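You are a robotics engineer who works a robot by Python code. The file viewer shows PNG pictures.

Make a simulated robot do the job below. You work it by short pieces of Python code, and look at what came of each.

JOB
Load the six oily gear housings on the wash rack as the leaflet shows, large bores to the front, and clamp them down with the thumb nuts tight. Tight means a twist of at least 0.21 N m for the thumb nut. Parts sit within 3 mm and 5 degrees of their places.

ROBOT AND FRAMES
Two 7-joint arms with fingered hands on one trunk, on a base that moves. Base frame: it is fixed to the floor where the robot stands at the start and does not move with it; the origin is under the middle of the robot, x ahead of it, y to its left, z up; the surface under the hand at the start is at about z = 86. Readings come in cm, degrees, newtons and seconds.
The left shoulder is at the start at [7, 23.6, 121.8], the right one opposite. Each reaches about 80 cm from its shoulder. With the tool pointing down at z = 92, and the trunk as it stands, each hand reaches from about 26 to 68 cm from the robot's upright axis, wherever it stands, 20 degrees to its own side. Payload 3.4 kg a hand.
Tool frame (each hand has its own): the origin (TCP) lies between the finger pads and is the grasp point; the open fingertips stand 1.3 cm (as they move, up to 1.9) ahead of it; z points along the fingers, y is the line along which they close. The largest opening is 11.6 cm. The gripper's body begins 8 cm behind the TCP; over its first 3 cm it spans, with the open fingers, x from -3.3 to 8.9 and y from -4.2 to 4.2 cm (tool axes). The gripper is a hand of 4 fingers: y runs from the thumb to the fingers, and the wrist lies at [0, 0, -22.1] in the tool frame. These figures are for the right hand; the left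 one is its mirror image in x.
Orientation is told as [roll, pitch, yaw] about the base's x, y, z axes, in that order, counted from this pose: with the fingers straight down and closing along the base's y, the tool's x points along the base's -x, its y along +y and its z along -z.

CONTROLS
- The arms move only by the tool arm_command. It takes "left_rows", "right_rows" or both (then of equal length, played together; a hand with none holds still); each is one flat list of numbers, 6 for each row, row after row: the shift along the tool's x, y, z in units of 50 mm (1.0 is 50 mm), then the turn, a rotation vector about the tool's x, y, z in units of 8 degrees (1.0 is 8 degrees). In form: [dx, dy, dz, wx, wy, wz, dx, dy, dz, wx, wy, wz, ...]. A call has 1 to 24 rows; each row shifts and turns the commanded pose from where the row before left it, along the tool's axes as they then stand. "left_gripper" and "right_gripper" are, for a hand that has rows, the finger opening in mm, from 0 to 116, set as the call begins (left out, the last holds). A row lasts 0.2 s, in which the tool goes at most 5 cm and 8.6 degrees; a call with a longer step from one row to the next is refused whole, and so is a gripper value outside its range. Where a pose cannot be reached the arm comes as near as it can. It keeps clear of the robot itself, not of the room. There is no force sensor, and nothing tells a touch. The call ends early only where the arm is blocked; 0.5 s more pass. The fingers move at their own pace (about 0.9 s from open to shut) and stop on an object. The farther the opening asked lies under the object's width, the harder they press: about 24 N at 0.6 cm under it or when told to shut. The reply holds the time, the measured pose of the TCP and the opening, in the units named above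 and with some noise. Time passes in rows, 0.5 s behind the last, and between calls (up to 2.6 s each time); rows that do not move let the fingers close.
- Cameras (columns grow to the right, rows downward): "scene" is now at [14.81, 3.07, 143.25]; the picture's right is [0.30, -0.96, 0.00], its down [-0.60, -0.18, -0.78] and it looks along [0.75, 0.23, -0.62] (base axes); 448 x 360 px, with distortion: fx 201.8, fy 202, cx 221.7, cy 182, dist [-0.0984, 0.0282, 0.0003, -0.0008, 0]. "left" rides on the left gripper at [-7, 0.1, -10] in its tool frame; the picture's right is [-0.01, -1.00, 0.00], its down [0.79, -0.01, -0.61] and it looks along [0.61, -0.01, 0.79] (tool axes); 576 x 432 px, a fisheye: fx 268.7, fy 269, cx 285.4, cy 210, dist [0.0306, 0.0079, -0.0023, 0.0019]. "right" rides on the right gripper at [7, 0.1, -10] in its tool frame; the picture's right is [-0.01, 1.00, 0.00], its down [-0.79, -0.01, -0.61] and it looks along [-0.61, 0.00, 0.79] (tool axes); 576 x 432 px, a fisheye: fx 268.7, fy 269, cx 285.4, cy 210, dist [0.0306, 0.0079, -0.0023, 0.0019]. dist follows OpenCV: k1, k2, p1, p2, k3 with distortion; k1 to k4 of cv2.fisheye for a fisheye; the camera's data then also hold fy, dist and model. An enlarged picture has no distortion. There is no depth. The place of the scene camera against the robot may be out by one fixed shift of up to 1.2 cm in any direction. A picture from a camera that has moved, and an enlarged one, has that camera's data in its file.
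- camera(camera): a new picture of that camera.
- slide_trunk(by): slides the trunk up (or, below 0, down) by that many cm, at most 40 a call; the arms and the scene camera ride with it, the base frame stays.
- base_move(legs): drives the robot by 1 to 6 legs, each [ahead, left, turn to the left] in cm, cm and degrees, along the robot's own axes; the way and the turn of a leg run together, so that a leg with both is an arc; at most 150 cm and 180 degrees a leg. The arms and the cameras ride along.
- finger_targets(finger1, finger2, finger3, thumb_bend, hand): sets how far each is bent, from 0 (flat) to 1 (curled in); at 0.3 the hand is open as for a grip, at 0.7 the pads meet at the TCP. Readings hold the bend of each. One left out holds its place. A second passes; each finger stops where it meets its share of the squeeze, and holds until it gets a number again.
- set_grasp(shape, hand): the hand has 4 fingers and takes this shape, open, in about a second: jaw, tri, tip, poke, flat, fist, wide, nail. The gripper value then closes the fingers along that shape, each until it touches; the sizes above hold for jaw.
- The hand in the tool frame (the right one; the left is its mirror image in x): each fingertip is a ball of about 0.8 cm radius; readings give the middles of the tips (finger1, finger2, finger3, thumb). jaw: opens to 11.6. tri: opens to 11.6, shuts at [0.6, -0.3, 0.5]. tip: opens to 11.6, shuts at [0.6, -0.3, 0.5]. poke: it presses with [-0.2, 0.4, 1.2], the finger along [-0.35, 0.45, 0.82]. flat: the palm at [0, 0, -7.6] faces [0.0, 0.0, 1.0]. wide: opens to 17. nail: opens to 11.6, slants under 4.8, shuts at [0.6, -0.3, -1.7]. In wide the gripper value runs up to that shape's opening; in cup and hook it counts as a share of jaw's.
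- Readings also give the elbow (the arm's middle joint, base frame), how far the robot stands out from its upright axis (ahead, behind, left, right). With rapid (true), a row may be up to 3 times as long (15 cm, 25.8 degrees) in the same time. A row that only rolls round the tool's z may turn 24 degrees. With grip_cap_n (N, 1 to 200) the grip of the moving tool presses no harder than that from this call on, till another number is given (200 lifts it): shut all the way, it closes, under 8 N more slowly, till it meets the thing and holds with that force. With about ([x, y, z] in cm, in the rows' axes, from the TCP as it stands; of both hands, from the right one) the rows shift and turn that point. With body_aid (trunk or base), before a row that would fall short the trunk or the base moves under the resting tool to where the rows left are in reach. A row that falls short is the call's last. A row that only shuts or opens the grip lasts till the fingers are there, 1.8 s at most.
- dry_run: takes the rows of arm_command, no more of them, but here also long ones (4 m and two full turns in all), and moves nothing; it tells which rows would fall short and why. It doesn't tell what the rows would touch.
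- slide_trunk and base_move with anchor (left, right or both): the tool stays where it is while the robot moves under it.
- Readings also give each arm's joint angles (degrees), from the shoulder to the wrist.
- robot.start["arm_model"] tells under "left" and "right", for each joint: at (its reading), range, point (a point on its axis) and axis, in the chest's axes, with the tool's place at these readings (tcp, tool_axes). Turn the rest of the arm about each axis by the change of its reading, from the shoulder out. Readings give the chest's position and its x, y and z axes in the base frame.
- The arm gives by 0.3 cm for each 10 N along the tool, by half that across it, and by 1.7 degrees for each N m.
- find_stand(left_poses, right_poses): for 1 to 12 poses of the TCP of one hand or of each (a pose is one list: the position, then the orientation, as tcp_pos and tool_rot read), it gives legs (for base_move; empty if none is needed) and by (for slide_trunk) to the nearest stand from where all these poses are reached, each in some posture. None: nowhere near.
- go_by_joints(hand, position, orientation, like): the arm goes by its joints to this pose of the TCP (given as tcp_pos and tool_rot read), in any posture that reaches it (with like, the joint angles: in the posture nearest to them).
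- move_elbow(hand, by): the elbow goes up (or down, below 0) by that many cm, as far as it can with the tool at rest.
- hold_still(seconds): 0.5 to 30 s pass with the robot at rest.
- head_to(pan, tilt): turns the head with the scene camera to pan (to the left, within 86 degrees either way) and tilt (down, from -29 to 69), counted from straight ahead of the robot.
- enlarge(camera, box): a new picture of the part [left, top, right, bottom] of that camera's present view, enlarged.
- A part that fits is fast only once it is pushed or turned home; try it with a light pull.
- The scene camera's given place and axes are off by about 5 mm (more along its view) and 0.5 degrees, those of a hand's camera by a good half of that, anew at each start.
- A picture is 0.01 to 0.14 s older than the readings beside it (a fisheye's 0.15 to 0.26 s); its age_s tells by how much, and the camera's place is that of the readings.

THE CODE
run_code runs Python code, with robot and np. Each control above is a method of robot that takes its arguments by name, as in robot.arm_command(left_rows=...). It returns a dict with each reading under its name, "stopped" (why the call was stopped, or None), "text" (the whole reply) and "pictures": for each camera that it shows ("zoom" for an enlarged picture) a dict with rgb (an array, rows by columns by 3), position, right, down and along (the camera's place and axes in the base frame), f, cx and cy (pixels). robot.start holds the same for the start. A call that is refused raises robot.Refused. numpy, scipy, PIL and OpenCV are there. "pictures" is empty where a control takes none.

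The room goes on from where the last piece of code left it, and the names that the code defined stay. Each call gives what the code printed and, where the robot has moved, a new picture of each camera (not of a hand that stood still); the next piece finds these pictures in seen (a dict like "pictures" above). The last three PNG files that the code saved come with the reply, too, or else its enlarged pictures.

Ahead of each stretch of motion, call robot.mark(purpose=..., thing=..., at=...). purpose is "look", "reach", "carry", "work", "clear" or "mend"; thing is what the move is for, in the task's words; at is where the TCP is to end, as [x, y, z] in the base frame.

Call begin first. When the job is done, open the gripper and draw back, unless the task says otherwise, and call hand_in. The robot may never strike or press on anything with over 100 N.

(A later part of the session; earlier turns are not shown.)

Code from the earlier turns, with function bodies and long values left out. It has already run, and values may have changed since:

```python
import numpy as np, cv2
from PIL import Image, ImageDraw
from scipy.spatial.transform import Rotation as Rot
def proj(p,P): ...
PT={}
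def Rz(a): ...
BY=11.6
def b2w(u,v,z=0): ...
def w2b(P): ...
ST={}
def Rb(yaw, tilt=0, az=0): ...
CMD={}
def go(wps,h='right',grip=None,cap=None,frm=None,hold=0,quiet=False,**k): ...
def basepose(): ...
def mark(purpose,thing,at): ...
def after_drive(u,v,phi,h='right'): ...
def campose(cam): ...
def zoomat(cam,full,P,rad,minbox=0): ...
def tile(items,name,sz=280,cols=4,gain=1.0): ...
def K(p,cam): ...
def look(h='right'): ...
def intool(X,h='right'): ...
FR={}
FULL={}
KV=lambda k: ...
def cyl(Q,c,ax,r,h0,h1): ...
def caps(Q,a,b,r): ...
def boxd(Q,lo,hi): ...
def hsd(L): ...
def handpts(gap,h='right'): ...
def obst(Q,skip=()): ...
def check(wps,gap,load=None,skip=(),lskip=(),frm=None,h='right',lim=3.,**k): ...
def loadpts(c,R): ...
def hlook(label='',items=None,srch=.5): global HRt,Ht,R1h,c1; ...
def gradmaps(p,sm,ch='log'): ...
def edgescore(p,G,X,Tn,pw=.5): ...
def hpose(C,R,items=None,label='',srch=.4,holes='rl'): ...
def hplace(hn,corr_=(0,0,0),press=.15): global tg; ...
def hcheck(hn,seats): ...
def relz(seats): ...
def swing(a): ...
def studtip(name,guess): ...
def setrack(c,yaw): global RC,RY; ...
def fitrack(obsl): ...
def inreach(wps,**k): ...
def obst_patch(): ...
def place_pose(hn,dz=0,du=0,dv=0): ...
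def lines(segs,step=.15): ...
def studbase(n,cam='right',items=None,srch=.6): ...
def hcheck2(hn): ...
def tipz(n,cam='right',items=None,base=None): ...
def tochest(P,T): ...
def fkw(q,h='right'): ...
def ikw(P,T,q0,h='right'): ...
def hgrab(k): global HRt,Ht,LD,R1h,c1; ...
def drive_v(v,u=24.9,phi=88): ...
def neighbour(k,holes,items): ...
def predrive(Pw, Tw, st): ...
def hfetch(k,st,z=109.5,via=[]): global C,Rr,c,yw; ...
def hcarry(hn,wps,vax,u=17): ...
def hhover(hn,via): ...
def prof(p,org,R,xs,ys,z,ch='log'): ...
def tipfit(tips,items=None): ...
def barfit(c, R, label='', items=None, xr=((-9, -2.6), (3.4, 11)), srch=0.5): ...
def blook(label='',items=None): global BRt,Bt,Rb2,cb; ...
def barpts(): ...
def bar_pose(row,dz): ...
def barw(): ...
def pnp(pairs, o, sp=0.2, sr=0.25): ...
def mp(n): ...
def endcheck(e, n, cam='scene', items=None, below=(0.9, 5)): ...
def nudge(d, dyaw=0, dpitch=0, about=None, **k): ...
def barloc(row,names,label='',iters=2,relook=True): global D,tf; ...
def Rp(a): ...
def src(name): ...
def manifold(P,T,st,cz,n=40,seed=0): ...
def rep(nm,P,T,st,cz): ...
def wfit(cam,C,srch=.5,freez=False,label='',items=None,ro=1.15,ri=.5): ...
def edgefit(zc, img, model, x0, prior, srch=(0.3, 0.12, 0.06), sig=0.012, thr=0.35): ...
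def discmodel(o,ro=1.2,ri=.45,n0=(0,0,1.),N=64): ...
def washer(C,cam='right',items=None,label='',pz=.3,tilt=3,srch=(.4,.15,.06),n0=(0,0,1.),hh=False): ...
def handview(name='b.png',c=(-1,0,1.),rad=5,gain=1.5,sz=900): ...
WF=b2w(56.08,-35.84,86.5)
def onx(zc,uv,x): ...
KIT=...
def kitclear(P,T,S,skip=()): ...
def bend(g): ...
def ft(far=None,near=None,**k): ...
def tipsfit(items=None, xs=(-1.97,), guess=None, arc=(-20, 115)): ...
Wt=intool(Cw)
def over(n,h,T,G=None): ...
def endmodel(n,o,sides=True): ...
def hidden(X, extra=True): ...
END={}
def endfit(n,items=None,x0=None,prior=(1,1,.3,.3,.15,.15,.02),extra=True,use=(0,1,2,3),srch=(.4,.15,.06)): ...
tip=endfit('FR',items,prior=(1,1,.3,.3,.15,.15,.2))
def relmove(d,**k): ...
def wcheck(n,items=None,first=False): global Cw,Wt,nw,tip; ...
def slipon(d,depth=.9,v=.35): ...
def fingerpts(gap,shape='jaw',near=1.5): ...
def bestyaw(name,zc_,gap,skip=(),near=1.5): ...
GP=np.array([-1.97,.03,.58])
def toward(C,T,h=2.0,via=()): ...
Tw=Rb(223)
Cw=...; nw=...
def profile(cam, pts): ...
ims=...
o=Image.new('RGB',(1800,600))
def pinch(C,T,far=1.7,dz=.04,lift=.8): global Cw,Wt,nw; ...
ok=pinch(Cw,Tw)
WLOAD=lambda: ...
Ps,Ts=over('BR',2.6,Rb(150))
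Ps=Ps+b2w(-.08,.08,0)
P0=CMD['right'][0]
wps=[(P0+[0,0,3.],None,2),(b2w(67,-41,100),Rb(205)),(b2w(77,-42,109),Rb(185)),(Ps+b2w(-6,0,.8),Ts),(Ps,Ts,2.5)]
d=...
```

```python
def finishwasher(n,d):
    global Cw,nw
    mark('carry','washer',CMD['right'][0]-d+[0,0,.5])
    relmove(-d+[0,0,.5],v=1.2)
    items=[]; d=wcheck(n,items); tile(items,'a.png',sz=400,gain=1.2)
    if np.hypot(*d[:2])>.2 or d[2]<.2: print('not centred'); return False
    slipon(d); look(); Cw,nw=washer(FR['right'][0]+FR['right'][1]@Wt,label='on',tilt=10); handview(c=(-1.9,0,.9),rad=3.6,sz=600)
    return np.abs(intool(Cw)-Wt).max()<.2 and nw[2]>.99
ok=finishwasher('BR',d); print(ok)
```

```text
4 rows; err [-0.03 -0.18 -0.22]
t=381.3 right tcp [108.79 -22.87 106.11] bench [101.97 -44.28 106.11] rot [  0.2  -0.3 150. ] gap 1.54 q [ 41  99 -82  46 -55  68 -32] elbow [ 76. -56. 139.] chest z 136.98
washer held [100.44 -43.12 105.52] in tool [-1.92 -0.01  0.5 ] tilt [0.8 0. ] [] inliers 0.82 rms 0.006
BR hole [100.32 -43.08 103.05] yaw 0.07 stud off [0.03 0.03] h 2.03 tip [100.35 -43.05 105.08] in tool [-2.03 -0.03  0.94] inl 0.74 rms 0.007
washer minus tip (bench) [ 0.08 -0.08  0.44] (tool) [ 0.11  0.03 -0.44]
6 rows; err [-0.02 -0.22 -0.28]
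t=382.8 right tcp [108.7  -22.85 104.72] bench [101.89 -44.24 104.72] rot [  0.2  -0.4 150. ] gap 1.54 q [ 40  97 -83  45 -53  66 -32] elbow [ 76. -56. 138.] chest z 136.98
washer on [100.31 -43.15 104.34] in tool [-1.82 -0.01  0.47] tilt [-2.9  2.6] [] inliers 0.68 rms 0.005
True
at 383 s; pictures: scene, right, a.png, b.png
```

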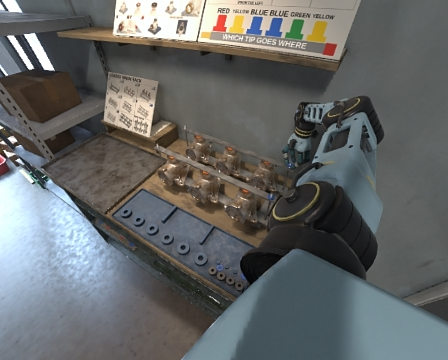

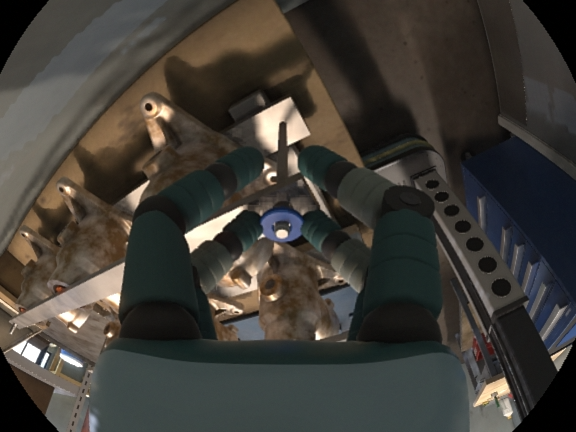

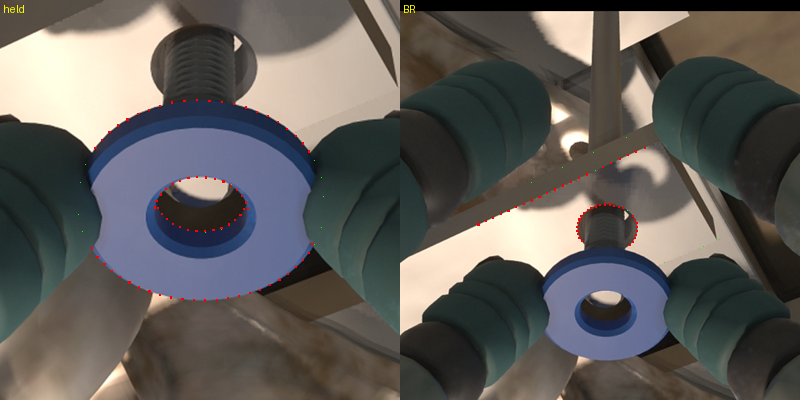

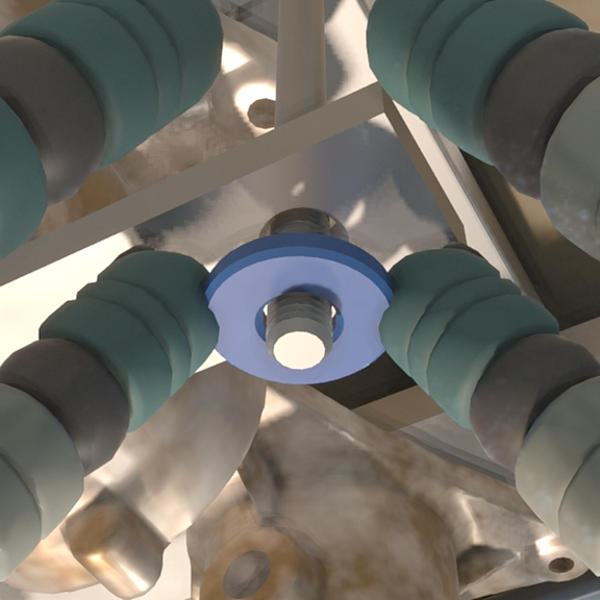

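```python
mark('clear','washer',CMD['right'][0]+[0,0,3])
ft(far=2.9); look(); handview(c=(-1.9,0,.9),rad=3.6,sz=600)
KIT.pop('w3')
def kitclear(P,T,S,skip=(),all_=False):
    Q=(S[:,:3]@T.T+P)@Rz(BY); out={}
    for k,(u,v,z0,z1,r) in KIT.items():
        if k in skip: continue
        dr=np.hypot(Q[:,0]-u,Q[:,1]-v)-r; dz=np.maximum(Q[:,2]-z1,z0-Q[:,2])
        out[k]=(np.hypot(np.maximum(dr,0),np.maximum(dz,0))+np.minimum(np.maximum(dr,dz),0)-S[:,3]).min()
    out['rimF']=(np.hypot(np.maximum(Q[:,0]-50.5,0),np.maximum(Q[:,2]-87.08,0))-.22-S[:,3]).min(); out['rimR']=(np.hypot(Q[:,1]+46.66,np.maximum(Q[:,2]-87.08,0))-.22-S[:,3]).min()
    if all_: return {k:round(float(v),2) for k,v in out.items() if v<.6}
    k=min(out,key=out.get); return out[k],k
def Ry_(a): return Rot.from_rotvec([0,np.radians(a),0]).as_matrix()
def Rx_(a): return Rot.from_rotvec([np.radians(a),0,0]).as_matrix()
def search(name,C,gap,skip,leans=(0,),yaws=range(0,360,3),G=None):
    S,Gf,Gn=fingerpts(gap); res=[]
    for ln in leans:
        for yw in yaws:
            T=Rb(yw)@Ry_(ln); P=C-T@Gf
            if ((S[:,:3]@T.T+P)[:,2]-S[:,3]).min()<86.3: continue
            c,k=kitclear(P,T,S,(name,)+tuple(skip)); res.append((round(float(c),2),yw,ln,k))
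    res.sort(reverse=True); print(name,w2b(C),gap,res[:6])
for zz in (87.2,87.35):
    search('w4',b2w(57.72,-44.7,zz),2.7,('r4',)); search('w4',b2w(57.72,-44.7,zz),2.7,('r4',),leans=(-30,-20,-10,10,20,30))
search('w4',b2w(58.05,-44.35,87.2),2.7,('r4',))
```

```text
t=383.8 gap 1.54 bend [0.65, 0.59, 0.6, 0.65] tips [[1.87, 1.48, 0.48], [-1.89, 2.3, 0.51], [-1.95, -2.22, 0.45], [1.82, -1.61, 0.51]] None
w4 [ 57.72 -44.7   87.2 ] 2.7 [(-0.29, 117, 0, 'rimR'), (-0.3, 63, 0, 'n4'), (-0.33, 114, 0, 'n4'), (-0.36, 234, 0, 'r3'), (-0.4, 231, 0, 'rimR'), (-0.41, 66, 0, 'n4')]
w4 [ 57.72 -44.7   87.2 ] 2.7 [(-0.03, 63, 30, 'rimR'), (-0.03, 63, 20, 'rimR'), (-0.06, 66, 30, 'n4'), (-0.09, 291, 30, 'n4'), (-0.1, 294, 30, 'rimR'), (-0.13, 60, 30, 'rimR')]
w4 [ 57.72 -44.7   87.35] 2.7 [(-0.25, 117, 0, 'rimR'), (-0.26, 63, 0, 'n4'), (-0.28, 234, 0, 'r3'), (-0.29, 114, 0, 'n4'), (-0.36, 231, 0, 'rimR'), (-0.37, 66, 0, 'n4')]
w4 [ 57.72 -44.7   87.35] 2.7 [(0.0, 63, 30, 'rimR'), (-0.01, 294, 30, 'rimR'), (-0.01, 63, 20, 'n4'), (-0.06, 66, 30, 'n4'), (-0.09, 297, 30, 'rimR'), (-0.09, 291, 30, 'n4')]
w4 [ 58.05 -44.35  87.2 ] 2.7 [(0.01, 234, 0, 'rimR'), (-0.04, 237, 0, 'r3'), (-0.08, 231, 0, 'rimR'), (-0.16, 240, 0, 'r3'), (-0.16, 228, 0, 'rimR'), (-0.19, 72, 0, 'n4')]
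at 384 s; pictures: scene, b.png
```

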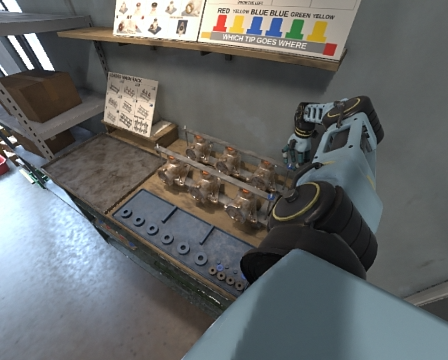

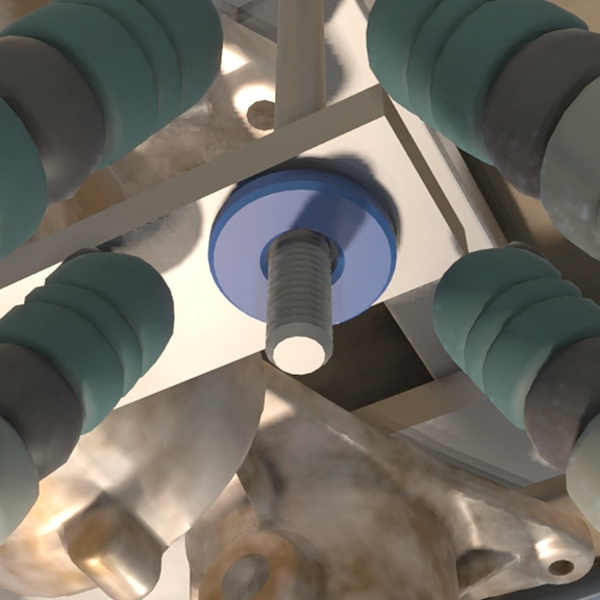

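```python
def fpts(near,far):
    sl,z0=(np.radians(28),.6); S=[]
    for x_,g_ in ((1.8,near),(-1.97,far)):
        for sy in (1,-1):
            for l in np.arange(0,5,.25): S.append([x_,sy*(g_/2+.8+l*np.sin(sl)),z0-l*np.cos(sl),.8+.03*l])
    return np.array(S)
GN=np.array([1.8,.0,.58]); W4=b2w(57.72,-44.7,87.22)
res=[]
for ln in (-15,-20,-25,-30):
    for yw in range(232,256,2):
        T=Rb(yw)@Ry_(ln); res.append((round(float(kitclear(W4-T@GN,T,fpts(2.7,2.0),('w4','r4'))[0]),2),yw,ln))
print(sorted(res,reverse=True)[:8])
T4=Rb(243)@Ry_(-22); print(w2b(T4[:,2]),kitclear(W4-T4@GN,T4,fpts(2.8,2.0),('w4','r4'),all_=True))
Ph=W4-T4@GN+[0,0,2]; P0=CMD['right'][0]
w=[(P0+[0,0,3.5],None,2),(b2w(90,-43.5,109),Rb(170)),(b2w(76,-44,108.5),Rb(205)@Ry_(-6)),(b2w(65,-44,100),Rb(230)@Ry_(-16)),(Ph+b2w(.6,.5,3),T4,3),(Ph,T4,2)]
check(w,3.0,skip=('kit',)); inreach(w+[(Ph-[0,0,2],T4)])
rep('w4',Ph,T4,basepose(),137.1)
for st in [(24.6,-4,88),(24.6,-7,88)]:
    for yw in (150,200,243): T=Rb(yw)@Ry_(-22); rep('BL %d'%yw,PT['tBL']+[0,0,-1]-T@GN,T,st,137.1)
for yw in (200,243): T=Rb(yw)@Ry_(-22); rep('FL %d'%yw,PT['tFL']+[0,0,-1]-T@GN,T,(24.6,-22,88),137.1)
```

```text
[(-0.01, 244, -30), (-0.02, 244, -25), (-0.06, 244, -20), (-0.07, 246, -30), (-0.07, 242, -15), (-0.07, 242, -20), (-0.07, 242, -25), (-0.07, 242, -30)]
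[-0.17 -0.33 -0.93] {'n3': 0.08, 'n4': -0.03, 'rimR': -0.06}
clearance: {'hand-studFR': (1.9, [80.0, -44.0, 109.0]), 'hand-studBR': (1.1, [102.0, -44.0, 105.0]), 'hand-B': (-0.4, [102.0, -44.0, 105.0]), 'hand-F': (2.6, [80.0, -44.0, 109.0])}
dry 21 rows: every row is in reach
w4 (np.float64(24.710631488913723), np.float64(-60.49434429282713), np.float64(87.90282456888448)) 137.1 18 q1 -15..84 [  45   86 -103  122 -106   54  -28   76  -53  133]
BL 150 (24.6, -4, 88) 137.1 none
BL 200 (24.6, -4, 88) 137.1 none
BL 243 (24.6, -4, 88) 137.1 none
BL 150 (24.6, -7, 88) 137.1 none
BL 200 (24.6, -7, 88) 137.1 none
BL 243 (24.6, -7, 88) 137.1 none
FL 200 (24.6, -22, 88) 137.1 20 q1 -63..108 [ 44  76 -52  56 -79  94 -46  75 -10 132]
FL 243 (24.6, -22, 88) 137.1 19 q1 37..106 [  41   68  -39   56 -104  106  -84   74   -7  130]
at 384 s; pictures: scene
```

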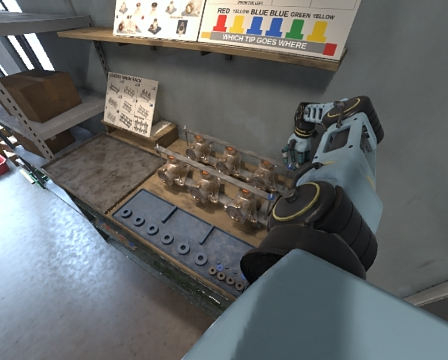

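```python
T4=Rb(244)@Ry_(-24); Ph=W4-T4@GN+[0,0,2]
w=[(P0+[0,0,3.5],None,2),(b2w(90,-43.5,109),Rb(170)),(b2w(76,-44,108.5),Rb(205)@Ry_(-6)),(b2w(65,-44,100),Rb(230)@Ry_(-17)),(Ph+b2w(.6,.5,3),T4,3),(Ph,T4,2)]
if inreach(w):
    mark('reach','washer',Ph-[0,0,2])
    go(w,frm=CMD['right']); ft(near=2.8,far=1.6); look(); tp=tipsfit(xs=(1.8,)); items=[]; Cw,nw=washer(W4,label='w4',tilt=.3,items=items); handview(c=(1,0,1.5))
```

```text
dry 20 rows: every row is in reach
20 rows; err [-0.24  0.01  0.02]
t=389.1 right tcp [ 64.94 -33.54  90.5 ] bench [ 56.87 -45.91  90.5 ] rot [  -0.5  -24.1 -115.9] gap 1.54 q [  28   86  -85  121 -103   56  -32] elbow [ 76. -53. 133.] chest z 137.14
t=390.0 gap 3.02 bend [0.6, 0.64, 0.64, 0.6] tips [[1.99, 2.35, 0.49], [-1.89, 1.76, 0.5], [-1.84, -1.75, 0.36], [1.83, -2.21, 0.47]] None
tips [[1.8, 2.28, 0.57], [1.8, -2.2, 0.52]] gap 2.88 middle 0.04
washer w4 [ 57.71 -44.89  87.35] in tool [2.46 0.07 2.31] tilt [0.4 0.6] [] inliers 0.98 rms 0.007
at 390 s; pictures: scene, right, b.png
```

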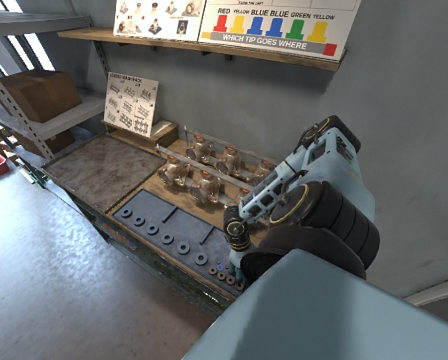

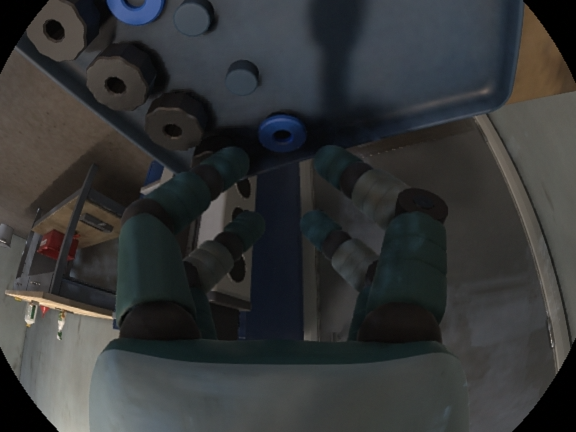

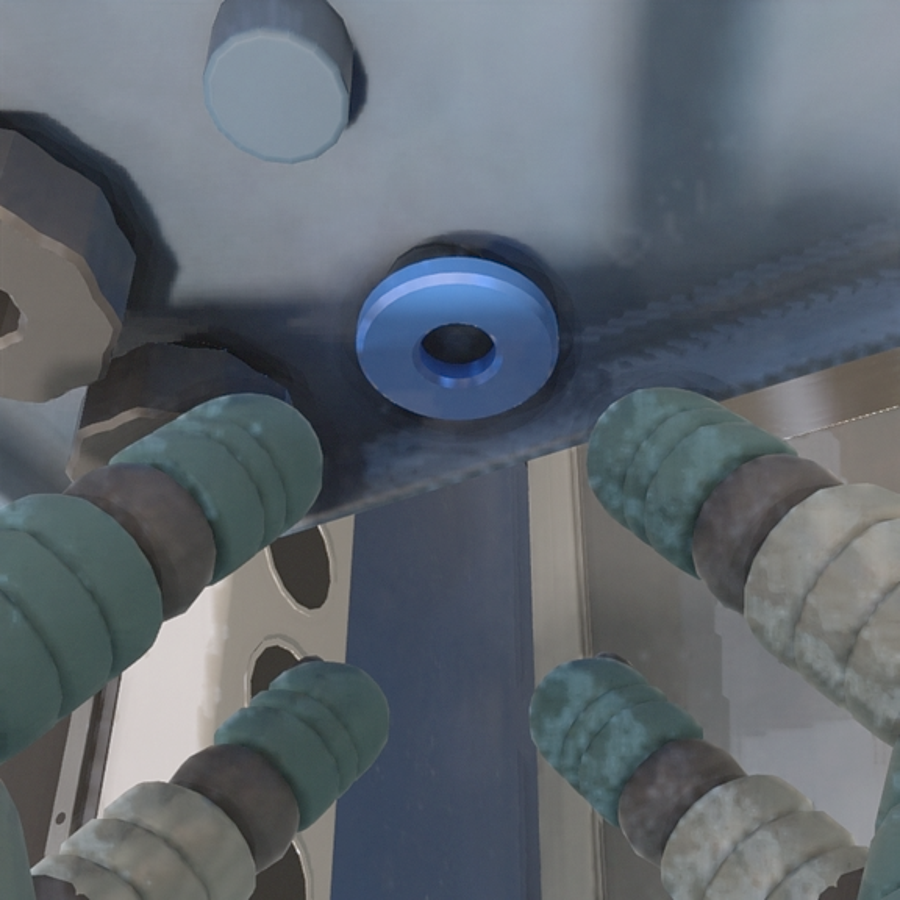

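```python
def pinch(C,T,G=None,pair='far',val=1.7,dz=.04,lift=.8):
    global Cw,nw,Wt
    G=GP if G is None else G; Pw=C+[0,0,dz]-T@G; hv=lambda:handview(c=(G[0],0,.6),rad=3.6,sz=700)
    go([(Pw,T)],frm=FR['right'],v=.8); look(); Cw,nw=washer(C,label='before',tilt=3)
    e=intool(Cw)-G; ew=FR['right'][1]@e; ex=ew@(T[:,0]*[1,1,0])/np.linalg.norm(T[:2,0]); print('off: side %.2f y %.2f up %.2f'%(ex,e[1],ew[2]))
    if abs(ex)>.16 or abs(e[1])>.25 or not -.2<ew[2]<.15: print('off centre',e); hv(); return False
    ft(**{pair:val}); look(); Cw,nw=washer(Cw,label='pinched',tilt=5); e=intool(Cw)-G
    if np.abs(e).max()>.25: print('moved',e); hv(); return False
    mark('carry','washer',CMD['right'][0]+[0,0,lift])
    relmove([0,0,lift],v=.4); look(); tipsfit(xs=(G[0],)); Cw,nw=washer(FR['right'][0]+FR['right'][1]@(G+e),label='lifted',tilt=10); Wt=intool(Cw); hv()
    return np.abs(Wt-G).max()<.25
GN=np.array([1.8,.04,.55])
ok=pinch(Cw,T4,GN,'near',dz=.07); print(ok)
```

```text
5 rows; err [0.11 0.08 0.08]
t=391.3 right tcp [ 65.28 -33.65  88.73] bench [ 57.18 -46.09  88.73] rot [   0.3  -24.1 -116.2] gap 3.02 q [  27   83  -86  118 -105   55  -32] elbow [ 75. -53. 132.] chest z 137.14
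washer before [ 57.73 -44.86  87.23] in tool [ 1.95 -0.02  0.84] tilt [0.7 1.1] [] inliers 0.86 rms 0.008
off: side 0.02 y -0.06 up -0.33
off centre [ 0.15 -0.06  0.29]
False
at 391 s; pictures: scene, right, b.png
```

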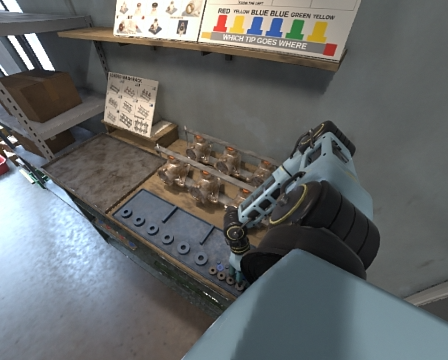

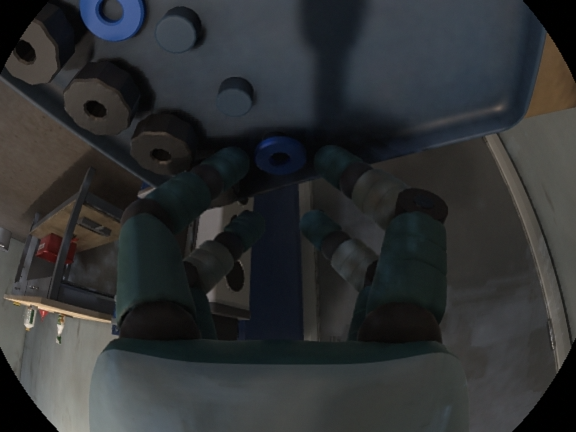

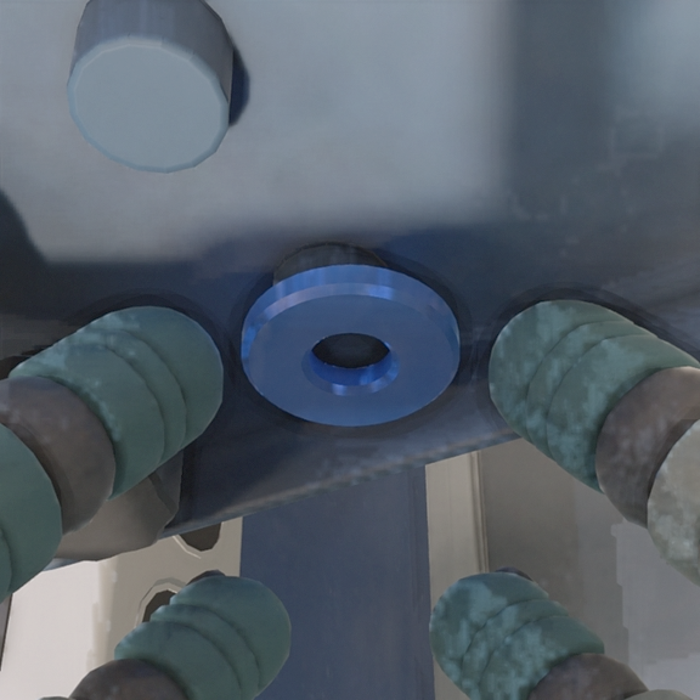

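```python
look(); tp=tipsfit(xs=(1.8,)); Cw,nw=washer(Cw,label='w4',tilt=.3); print(ST['right_fingertips'])
P,T=FR['right']; print('tips',[w2b(P+T@t).round(2) for t in tp],'cmd',w2b(CMD['right'][0]),'is',w2b(P))
FULL['scene']=campose('scene'); z=zoomat('scene',FULL['scene'],b2w(55,-43,87.5),5); zc=K(z,'scene')
im=Image.fromarray((255*(z['rgb']/255.)**(1/1.8)).astype(np.uint8)); s=1000/im.size[0]; im=im.resize((1000,int(im.size[1]*s)),Image.BICUBIC); d=ImageDraw.Draw(im)
for n in ('n2','n3','n4'):
    u,v=proj(zc,[PT[n]])[0]*s; d.ellipse([u-3,v-3,u+3,v+3],fill='red')
im.save('a.png')
```

```text
tips [[1.8, 2.28, 0.57], [1.8, -2.21, 0.51]] gap 2.89 middle 0.03
washer w4 [ 57.73 -44.85  87.22] in tool [ 1.96 -0.02  0.84] tilt [0.5 1. ] [] inliers 0.89 rms 0.008
[[1.99, 2.35, 0.49], [-1.89, 1.76, 0.5], [-1.84, -1.75, 0.36], [1.8, -2.22, 0.52]]
tips [array([ 59.78, -45.89,  87.55]), array([ 55.75, -43.89,  87.58])] cmd [ 57.05 -46.15  88.65] is [ 57.1  -46.16  88.79]
at 391 s; pictures: a.png
```

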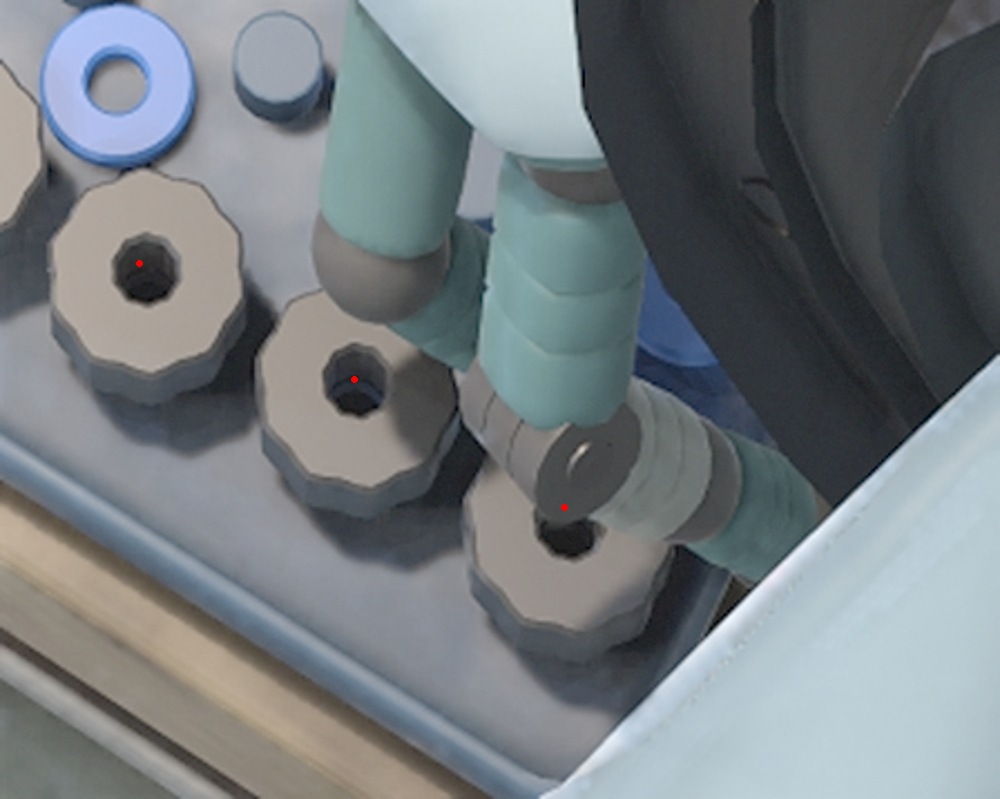

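```python
ft(near=2.35); relmove([0,0,-.26],v=.2); look(); tp=tipsfit(xs=(1.8,)); Cw,nw=washer(Cw,label='w4',tilt=3)
e=FR['right'][1]@(intool(Cw)-tp.mean(0)); print('washer minus tips (bench)',w2b(e))
if np.abs(e).max()<.19:
    ft(near=1.65); look(); Cw,nw=washer(Cw,label='pinched',tilt=5)
    if np.abs(intool(Cw)-GN).max()<.3:
        Wt=intool(Cw); mark('carry','washer',CMD['right'][0]+[0,0,.8]); relmove(b2w(.08,.15,.8),v=.4); look(); tipsfit(xs=(1.8,)); Cw,nw=washer(FR['right'][0]+FR['right'][1]@Wt,label='lifted',tilt=10); Wt=intool(Cw)
handview(c=(1.8,0,.6),rad=3.6,sz=700)
```

```text
t=392.2 gap 2.75 bend [0.61, 0.64, 0.64, 0.61] tips [[1.97, 2.11, 0.52], [-1.89, 1.76, 0.5], [-1.84, -1.75, 0.36], [1.8, -2.22, 0.52]] None
3 rows; err [-0.21 -0.06  0.17]
t=393.2 right tcp [ 64.96 -33.79  88.56] bench [ 56.84 -46.16  88.56] rot [   0.2  -24.1 -116.3] gap 2.71 q [  26   83  -86  117 -105   55  -32] elbow [ 75. -53. 132.] chest z 137.14
tips [[1.8, 2.15, 0.55], [1.8, -2.08, 0.48]] gap 2.63 middle 0.04
washer w4 [ 57.63 -44.89  87.28] in tool [ 1.86 -0.02  0.55] tilt [0.8 1.2] [] inliers 0.84 rms 0.007
washer minus tips (bench) [-0.04  0.07 -0.05]
t=394.5 gap 1.99 bend [0.65, 0.64, 0.64, 0.6] tips [[1.96, 1.62, 0.42], [-1.89, 1.76, 0.5], [-1.84, -1.75, 0.36], [1.8, -1.91, 0.18]] None
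washer pinched [ 57.58 -44.7   87.23] in tool [ 1.97 -0.06  0.73] tilt [0.8 1.3] [] inliers 0.74 rms 0.009
5 rows; err [-0.1   0.04  0.02]
t=396.5 right tcp [ 65.11 -33.53  89.21] bench [ 57.04 -45.94  89.21] rot [   0.2  -24.  -116.2] gap 2.1 q [  27   84  -85  119 -104   56  -32] elbow [ 75. -53. 132.] chest z 137.19
tips [[1.8, 1.8, 0.49], [1.8, -1.81, 0.78]] gap 2.02 middle -0.01
washer lifted [ 57.72 -44.63  87.92] in tool [1.89 0.02 0.61] tilt [-4.1  4. ] [] inliers 0.69 rms 0.008
at 397 s; pictures: scene, right, b.png
```

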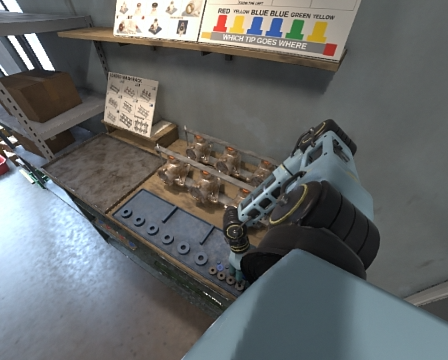

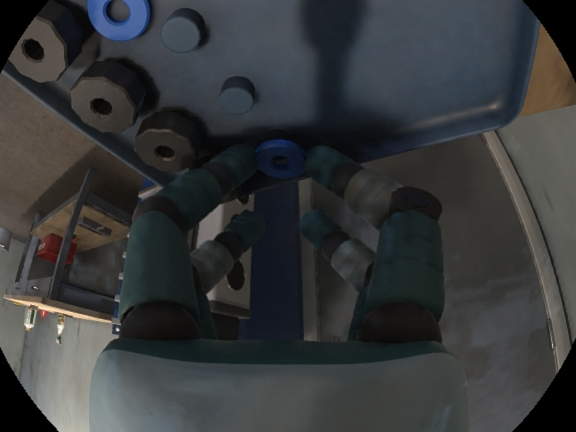

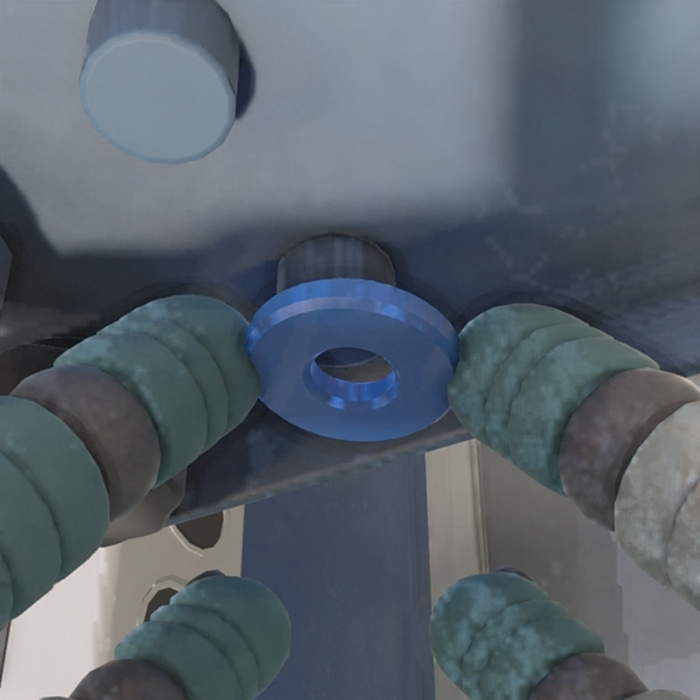

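```python
KIT.pop('w4'); Nt=FR['right'][1].T@nw
def level(T,nt):
    n=T@nt; ax=np.cross(n,[0,0,1.]); s_=np.linalg.norm(ax); return (Rot.from_rotvec(ax/s_*np.arcsin(s_)).as_matrix() if s_>1e-9 else np.eye(3))@T
Ts=level(Rb(170)@Ry_(-24),Nt); Ps,_=over('FL',2.9,Ts); st=(24.6,-20,88)
Pp,Tp=predrive(Ps,Ts,st); P0=CMD['right'][0]; print(w2b(Pp),w2b(Ts[:,2]))
wps=[(P0+b2w(.4,.6,3.),None,2),(b2w(65,-38,101),Rb(220)@Ry_(-24)),(b2w(75,-31,109),Rb(190)@Ry_(-24)),(Pp,Tp,3)]
check(wps,2.0,load=WLOAD(),skip=('kit',)); inreach(wps)
check([(Ps,Ts)],2.0,load=WLOAD(),frm=(Pp,Tp))
rep('FL',Ps-[0,0,4],Ts,st,137.1)
```

```text
[ 82.31 -26.83 109.2 ] [-0.36  0.15 -0.92]
clearance: {'hand-FR': (2.7, [70.0, -35.0, 105.0]), 'hand-F': (2.5, [80.0, -28.0, 109.0]), 'load-FR': (2.4, [70.0, -35.0, 105.0]), 'load-F': (2.7, [79.0, -29.0, 109.0])}
dry 14 rows: every row is in reach
clearance: {'hand-studFL': (2.0, [82.0, 12.0, 109.0]), 'hand-F': (2.5, [82.0, 10.0, 109.0]), 'load-studFL': (2.1, [82.0, 14.0, 109.0]), 'load-F': (2.9, [82.0, 14.0, 109.0])}
FL (24.6, -20, 88) 137.1 20 q1 -57..128 [ 46  94 -72  74 -55  69 -24  76 -14 137]
at 397 s; pictures: scene
```

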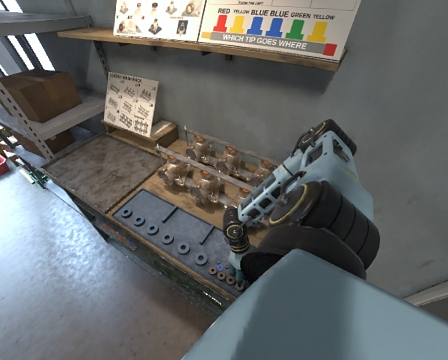

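```python
def wcheck(n,items=None,first=False,**k):
    global Cw,nw,Wt,tip,Nt
    look(); P,T=FR['right']; Cw,nw=washer(P+T@Wt,label='held',tilt=10,items=items,n0=T@Nt/(T@Nt)[2]); Wt=intool(Cw); Nt=T.T@nw
    if first: tip=endfit(n,items,prior=(1,1,.3,.3,.15,.15,.04),**k)
    else: tip=endfit(n,items,x0=END[n].copy(),prior=(1,1,.2,.15,.005,.005,.005),use=(0,1))
    d=Cw-tip; print('washer minus tip (bench)',w2b(d),'(tool)',T.T@d); return d
mark('carry','washer',Ps)
go(wps,frm=CMD['right'])
look(); P,T=FR['right']; Cw,nw=washer(P+T@Wt,label='held',tilt=10)
if np.abs(intool(Cw)-Wt).max()<.2:
    drive_v(st[1],u=st[0]); items=[]; d=wcheck('FL',items,first=True,srch=(.6,.15,.06)); tile(items,'a.png',sz=600,gain=1.2)
```

```text
14 rows; err [-0.15  0.12  0.01]
t=400.6 right tcp [ 85.88  -9.61 109.21] bench [ 82.19 -26.68 109.21] rot [  -5.5  -22.  -187.8] gap 2.1 q [ 48  98 -69  77 -56  74 -22] elbow [ 76. -56. 139.] chest z 137.31
washer held [ 83.64 -26.98 108.  ] in tool [1.88 0.09 0.66] tilt [0.2 0.4] [] inliers 0.58 rms 0.011
leg [40.5  1.4  0.1] base [ 24.67 -19.89  87.93] odo [27.87, -15.05, 99.7] [ 24.27 -20.35   0.  ]
t=404.0 right tcp [ 77.78  30.09 109.28] bench [ 82.24  13.84 109.28] rot [  -5.5  -22.  -187.8] gap 2.1 q [ 48  98 -69  77 -56  74 -22] elbow [ 76. -15. 139.] chest z 137.24
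washer held [ 83.8   13.66 107.97] in tool [1.9  0.1  0.61] tilt [0.  0.4] [] inliers 0.71 rms 0.009
FL hole [ 83.53  13.71 103.12] yaw 0.08 stud off [-0.09  0.13] h 1.90 tip [ 83.44  13.84 105.02] in tool [2.65 0.24 3.49] inl 0.69 rms 0.007
washer minus tip (bench) [ 0.36 -0.18  2.95] (tool) [-0.75 -0.15 -2.88]
at 404 s; pictures: scene, right, left, a.png
```

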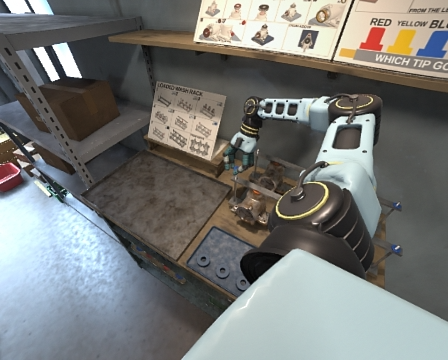

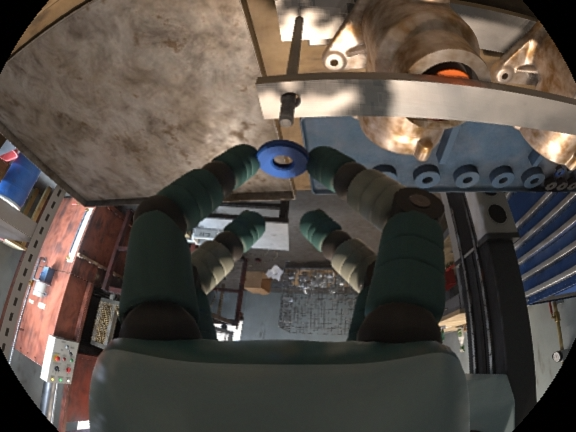

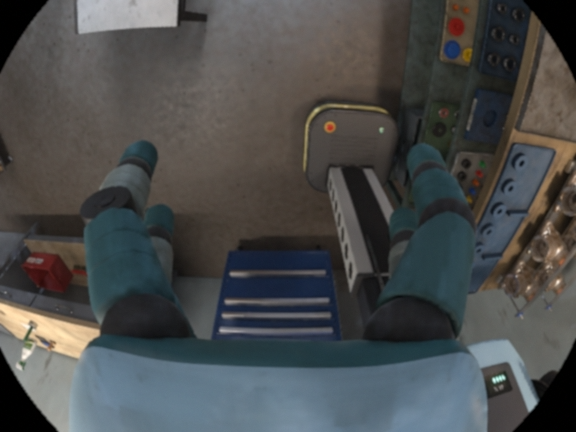

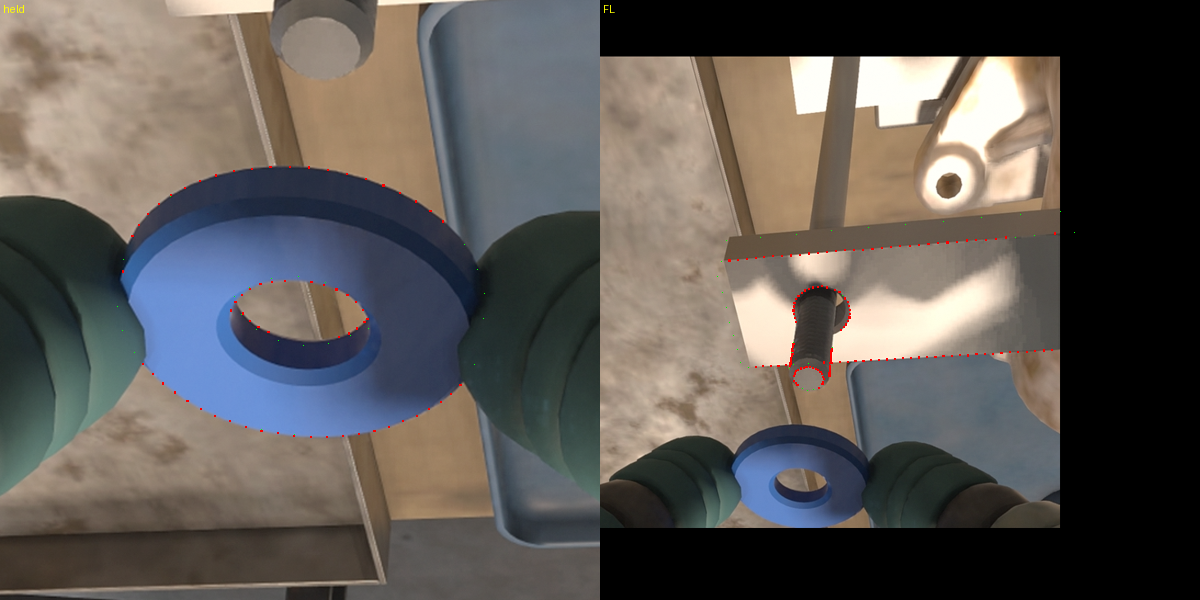

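```python
def studside(tip,cam='scene',items=None):
    z=zoomat(cam,FULL[cam],tip-[0,0,2.5],5); zc=K(z,cam); d=tip-zc['position']; az=np.arctan2(d[1],d[0]); s=np.array([np.sin(az),-np.cos(az),0])
    X2,T2=lines([(k*.4*s-[0,0,a],k*.4*s-[0,0,b]) for k in (1,-1) for a,b in ((.9,1.7),(4.2,7))],.08); Gm=gradmaps(zc,1.5); gg=np.arange(-.6,.6,.01)
    sc=[edgescore(zc,Gm,X2+tip+a*s,T2).mean() for a in gg]; a=gg[np.argmax(sc)]
    if items is not None: items.append((z,dict(ring=proj(zc,X2+tip+a*s)),'stud'))
    return tip+a*s,s
def sidecheck(C,tip,d,items=None):
    FULL['scene']=campose('scene'); t,s=studside(tip,items=items); c,_=washer(C,'scene',label='scene',tilt=.05,pz=.01,items=items)
    print('scene: right of stud %.2f; hand camera says %.2f; dir'%((c-t)@s,d@s),w2b(s)); return (c-t)@s,s
items=[]; a_,s_=sidecheck(Cw,tip,d,items); tile(items,'a.png',sz=450,gain=1.3)
items=[]; tip2=endfit('FL',items,prior=(1,1,.3,.3,.15,.15,.005),x0=np.r_[END['FL'][:4],0,0,2.0]); print(w2b(Cw-tip2),(Cw-tip2)@s_)
```

```text
washer scene [ 83.87  13.66 107.97] in tool  tilt [-0.  0.] [] inliers 0.38 rms 0.014
scene: right of stud 0.14; hand camera says 0.32; dir [ 0.42 -0.91  0.  ]
FL hole [ 83.53  13.71 103.12] yaw 0.04 stud off [-0.01  0.11] h 2.00 tip [ 83.52  13.82 105.12] in tool [2.69 0.24 3.37] inl 0.68 rms 0.008
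[ 0.28 -0.16  2.85] 0.26344788227006266
at 404 s; pictures: a.png
```

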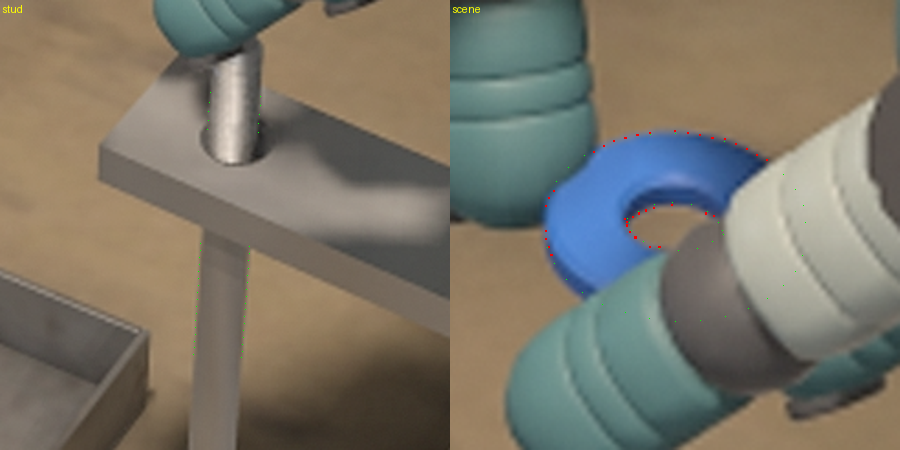

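```python
d=Cw-tip2-b2w(.04,0,0)
mark('carry','washer',CMD['right'][0]-d+[0,0,.55])
relmove(-d+[0,0,.55],v=1.2)
items=[]; d=wcheck('FL',items); a_,s_=sidecheck(Cw,tip,d,items); tile(items,'a.png',sz=400,gain=1.2)
```

```text
4 rows; err [ 0.09 -0.12  0.06]
t=405.2 right tcp [ 77.62  30.12 107.03] bench [ 82.09  13.9  107.03] rot [  -5.5  -22.  -187.8] gap 2.1 q [ 47  96 -70  76 -56  70 -23] elbow [ 76. -15. 138.] chest z 137.29
washer held [ 83.55  13.67 105.58] in tool [1.9  0.1  0.61] tilt [0.  0.3] [] inliers 0.62 rms 0.009
FL hole [ 83.5   13.54 102.95] yaw 0.08 stud off [-0.01  0.11] h 2.00 tip [ 83.49  13.66 104.95] in tool [2.09 0.18 1.21] inl 0.62 rms 0.008
washer minus tip (bench) [0.06 0.02 0.63] (tool) [-0.18 -0.09 -0.6 ]
washer scene [ 83.76  13.77 105.58] in tool  tilt [-0. -0.] [] inliers 0.44 rms 0.013
scene: right of stud -0.02; hand camera says 0.01; dir [ 0.42 -0.91  0.  ]
at 405 s; pictures: scene, right, a.png
```

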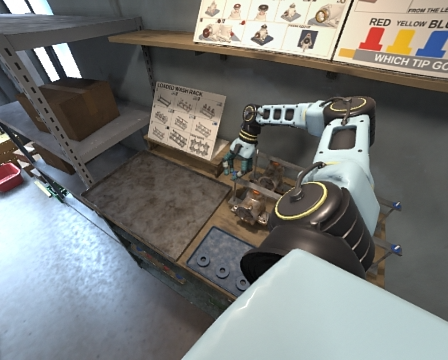

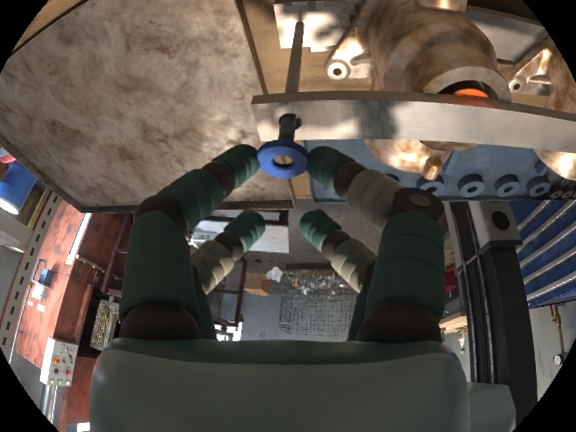

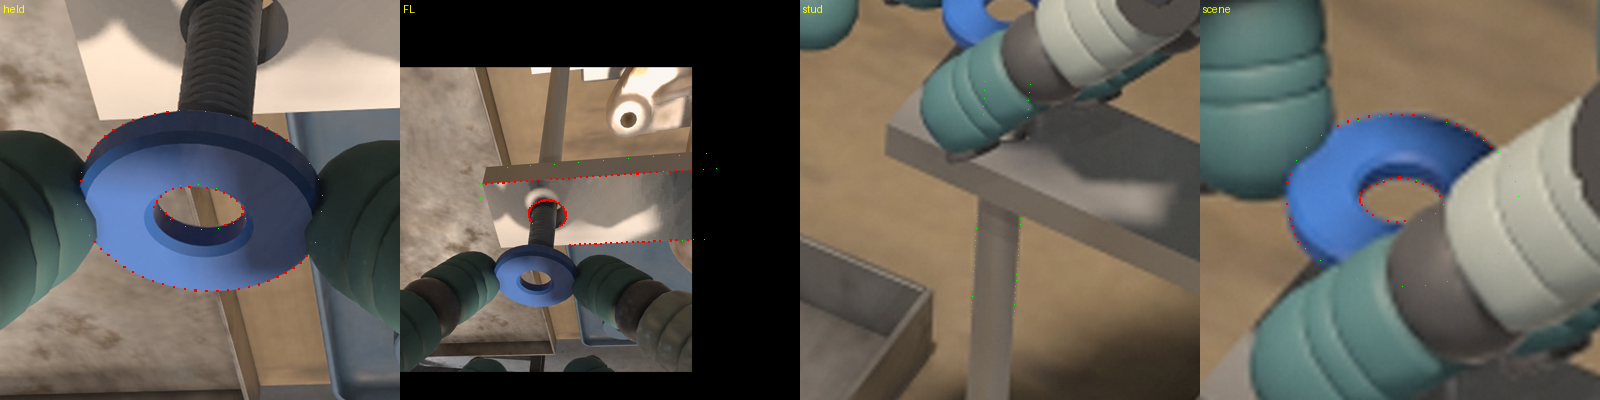

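```python
slipon(d*[.5,.5,1],depth=.8); look(); Cw,nw=washer(FR['right'][0]+FR['right'][1]@Wt,label='on',tilt=10); handview(c=(1.9,0,.9),rad=3.6,sz=600)
```

```text
6 rows; err [-0.06 -0.11  0.03]
t=406.7 right tcp [ 77.44  30.11 105.56] bench [ 81.91  13.92 105.56] rot [  -5.5  -22.  -187.8] gap 2.1 q [ 46  95 -71  75 -55  69 -24] elbow [ 76. -14. 138.] chest z 137.29
washer on [ 83.34  13.62 104.27] in tool [1.91 0.1  0.6 ] tilt [0.1 0.3] [] inliers 0.55 rms 0.008
at 407 s; pictures: scene, right, b.png
```

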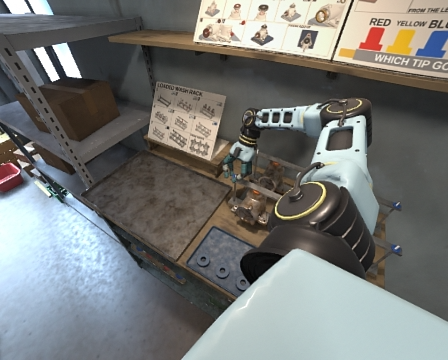

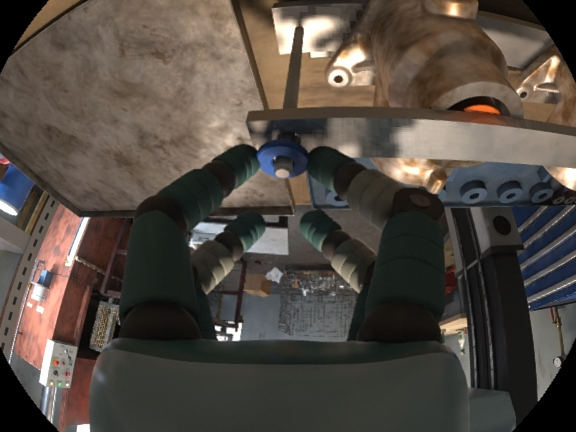

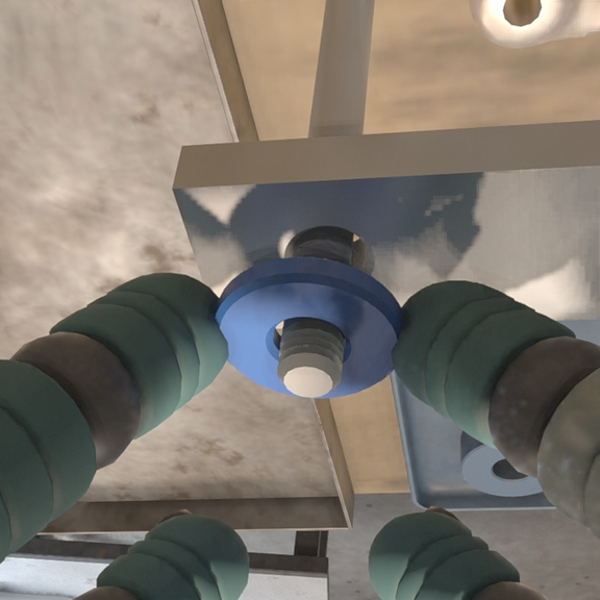

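```python
mark('clear','washer',CMD['right'][0]+[0,0,3.5])
ft(near=2.9); look(); handview(c=(1.9,0,.9),rad=3.6,sz=500,name='a.png')
relmove([0,0,3.5],v=2)
mark('mend','washer',after_drive(24.6,-60.5,88))
drive_v(-60.5,u=24.6)
FULL['scene']=campose('scene'); Cs,_=washer(WF,'scene',label='F',tilt=.05,pz=.01)
TF=Rb(180); GNL=np.array([-1.97,.03,-1.6]); Ph=b2w(56.05,-35.83,87.35)-TF@GNL+[0,0,3.2]
w=[(b2w(70,-31,105),Rb(175)@Ry_(-10)),(Ph+b2w(1.5,.5,4),TF,3),(Ph,TF,2)]
check(w,5,skip=('kit',)); inreach(w+[(Ph-[0,0,3.5],TF)])
```

```text
t=407.6 gap 3.17 bend [0.6, 0.64, 0.64, 0.6] tips [[1.88, 2.27, 0.55], [-1.89, 1.76, 0.5], [-1.84, -1.75, 0.36], [1.96, -2.41, 0.43]] None
4 rows; err [ 0.12 -0.14  0.01]
t=409.0 right tcp [ 77.62  30.08 109.04] bench [ 82.08  13.86 109.04] rot [  -5.5  -22.  -187.8] gap 3.05 q [ 48  98 -68  77 -56  73 -21] elbow [ 76. -15. 139.] chest z 137.29
leg [-40.5  -1.2   0.1] base [ 24.5  -60.55  87.93] odo [36.48, -54.38, 99.4] [ 24.8 -60.6   0. ]
t=412.0 right tcp [ 85.46  -9.77 109.08] bench [ 81.75 -26.75 109.08] rot [  -5.6  -22.  -187.7] gap 3.05 q [ 47  98 -68  77 -56  73 -22] elbow [ 76. -55. 139.] chest z 137.45
washer F [ 56.11 -35.85  86.5 ] in tool  tilt [0. 0.] [] inliers 0.82 rms 0.011
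clearance: {'hand-FR': (2.6, [70.0, -31.0, 104.0]), 'hand-F': (1.7, [79.0, -28.0, 108.0])}
dry 14 rows: every row is in reach
at 412 s; pictures: scene, right, left, a.png
```

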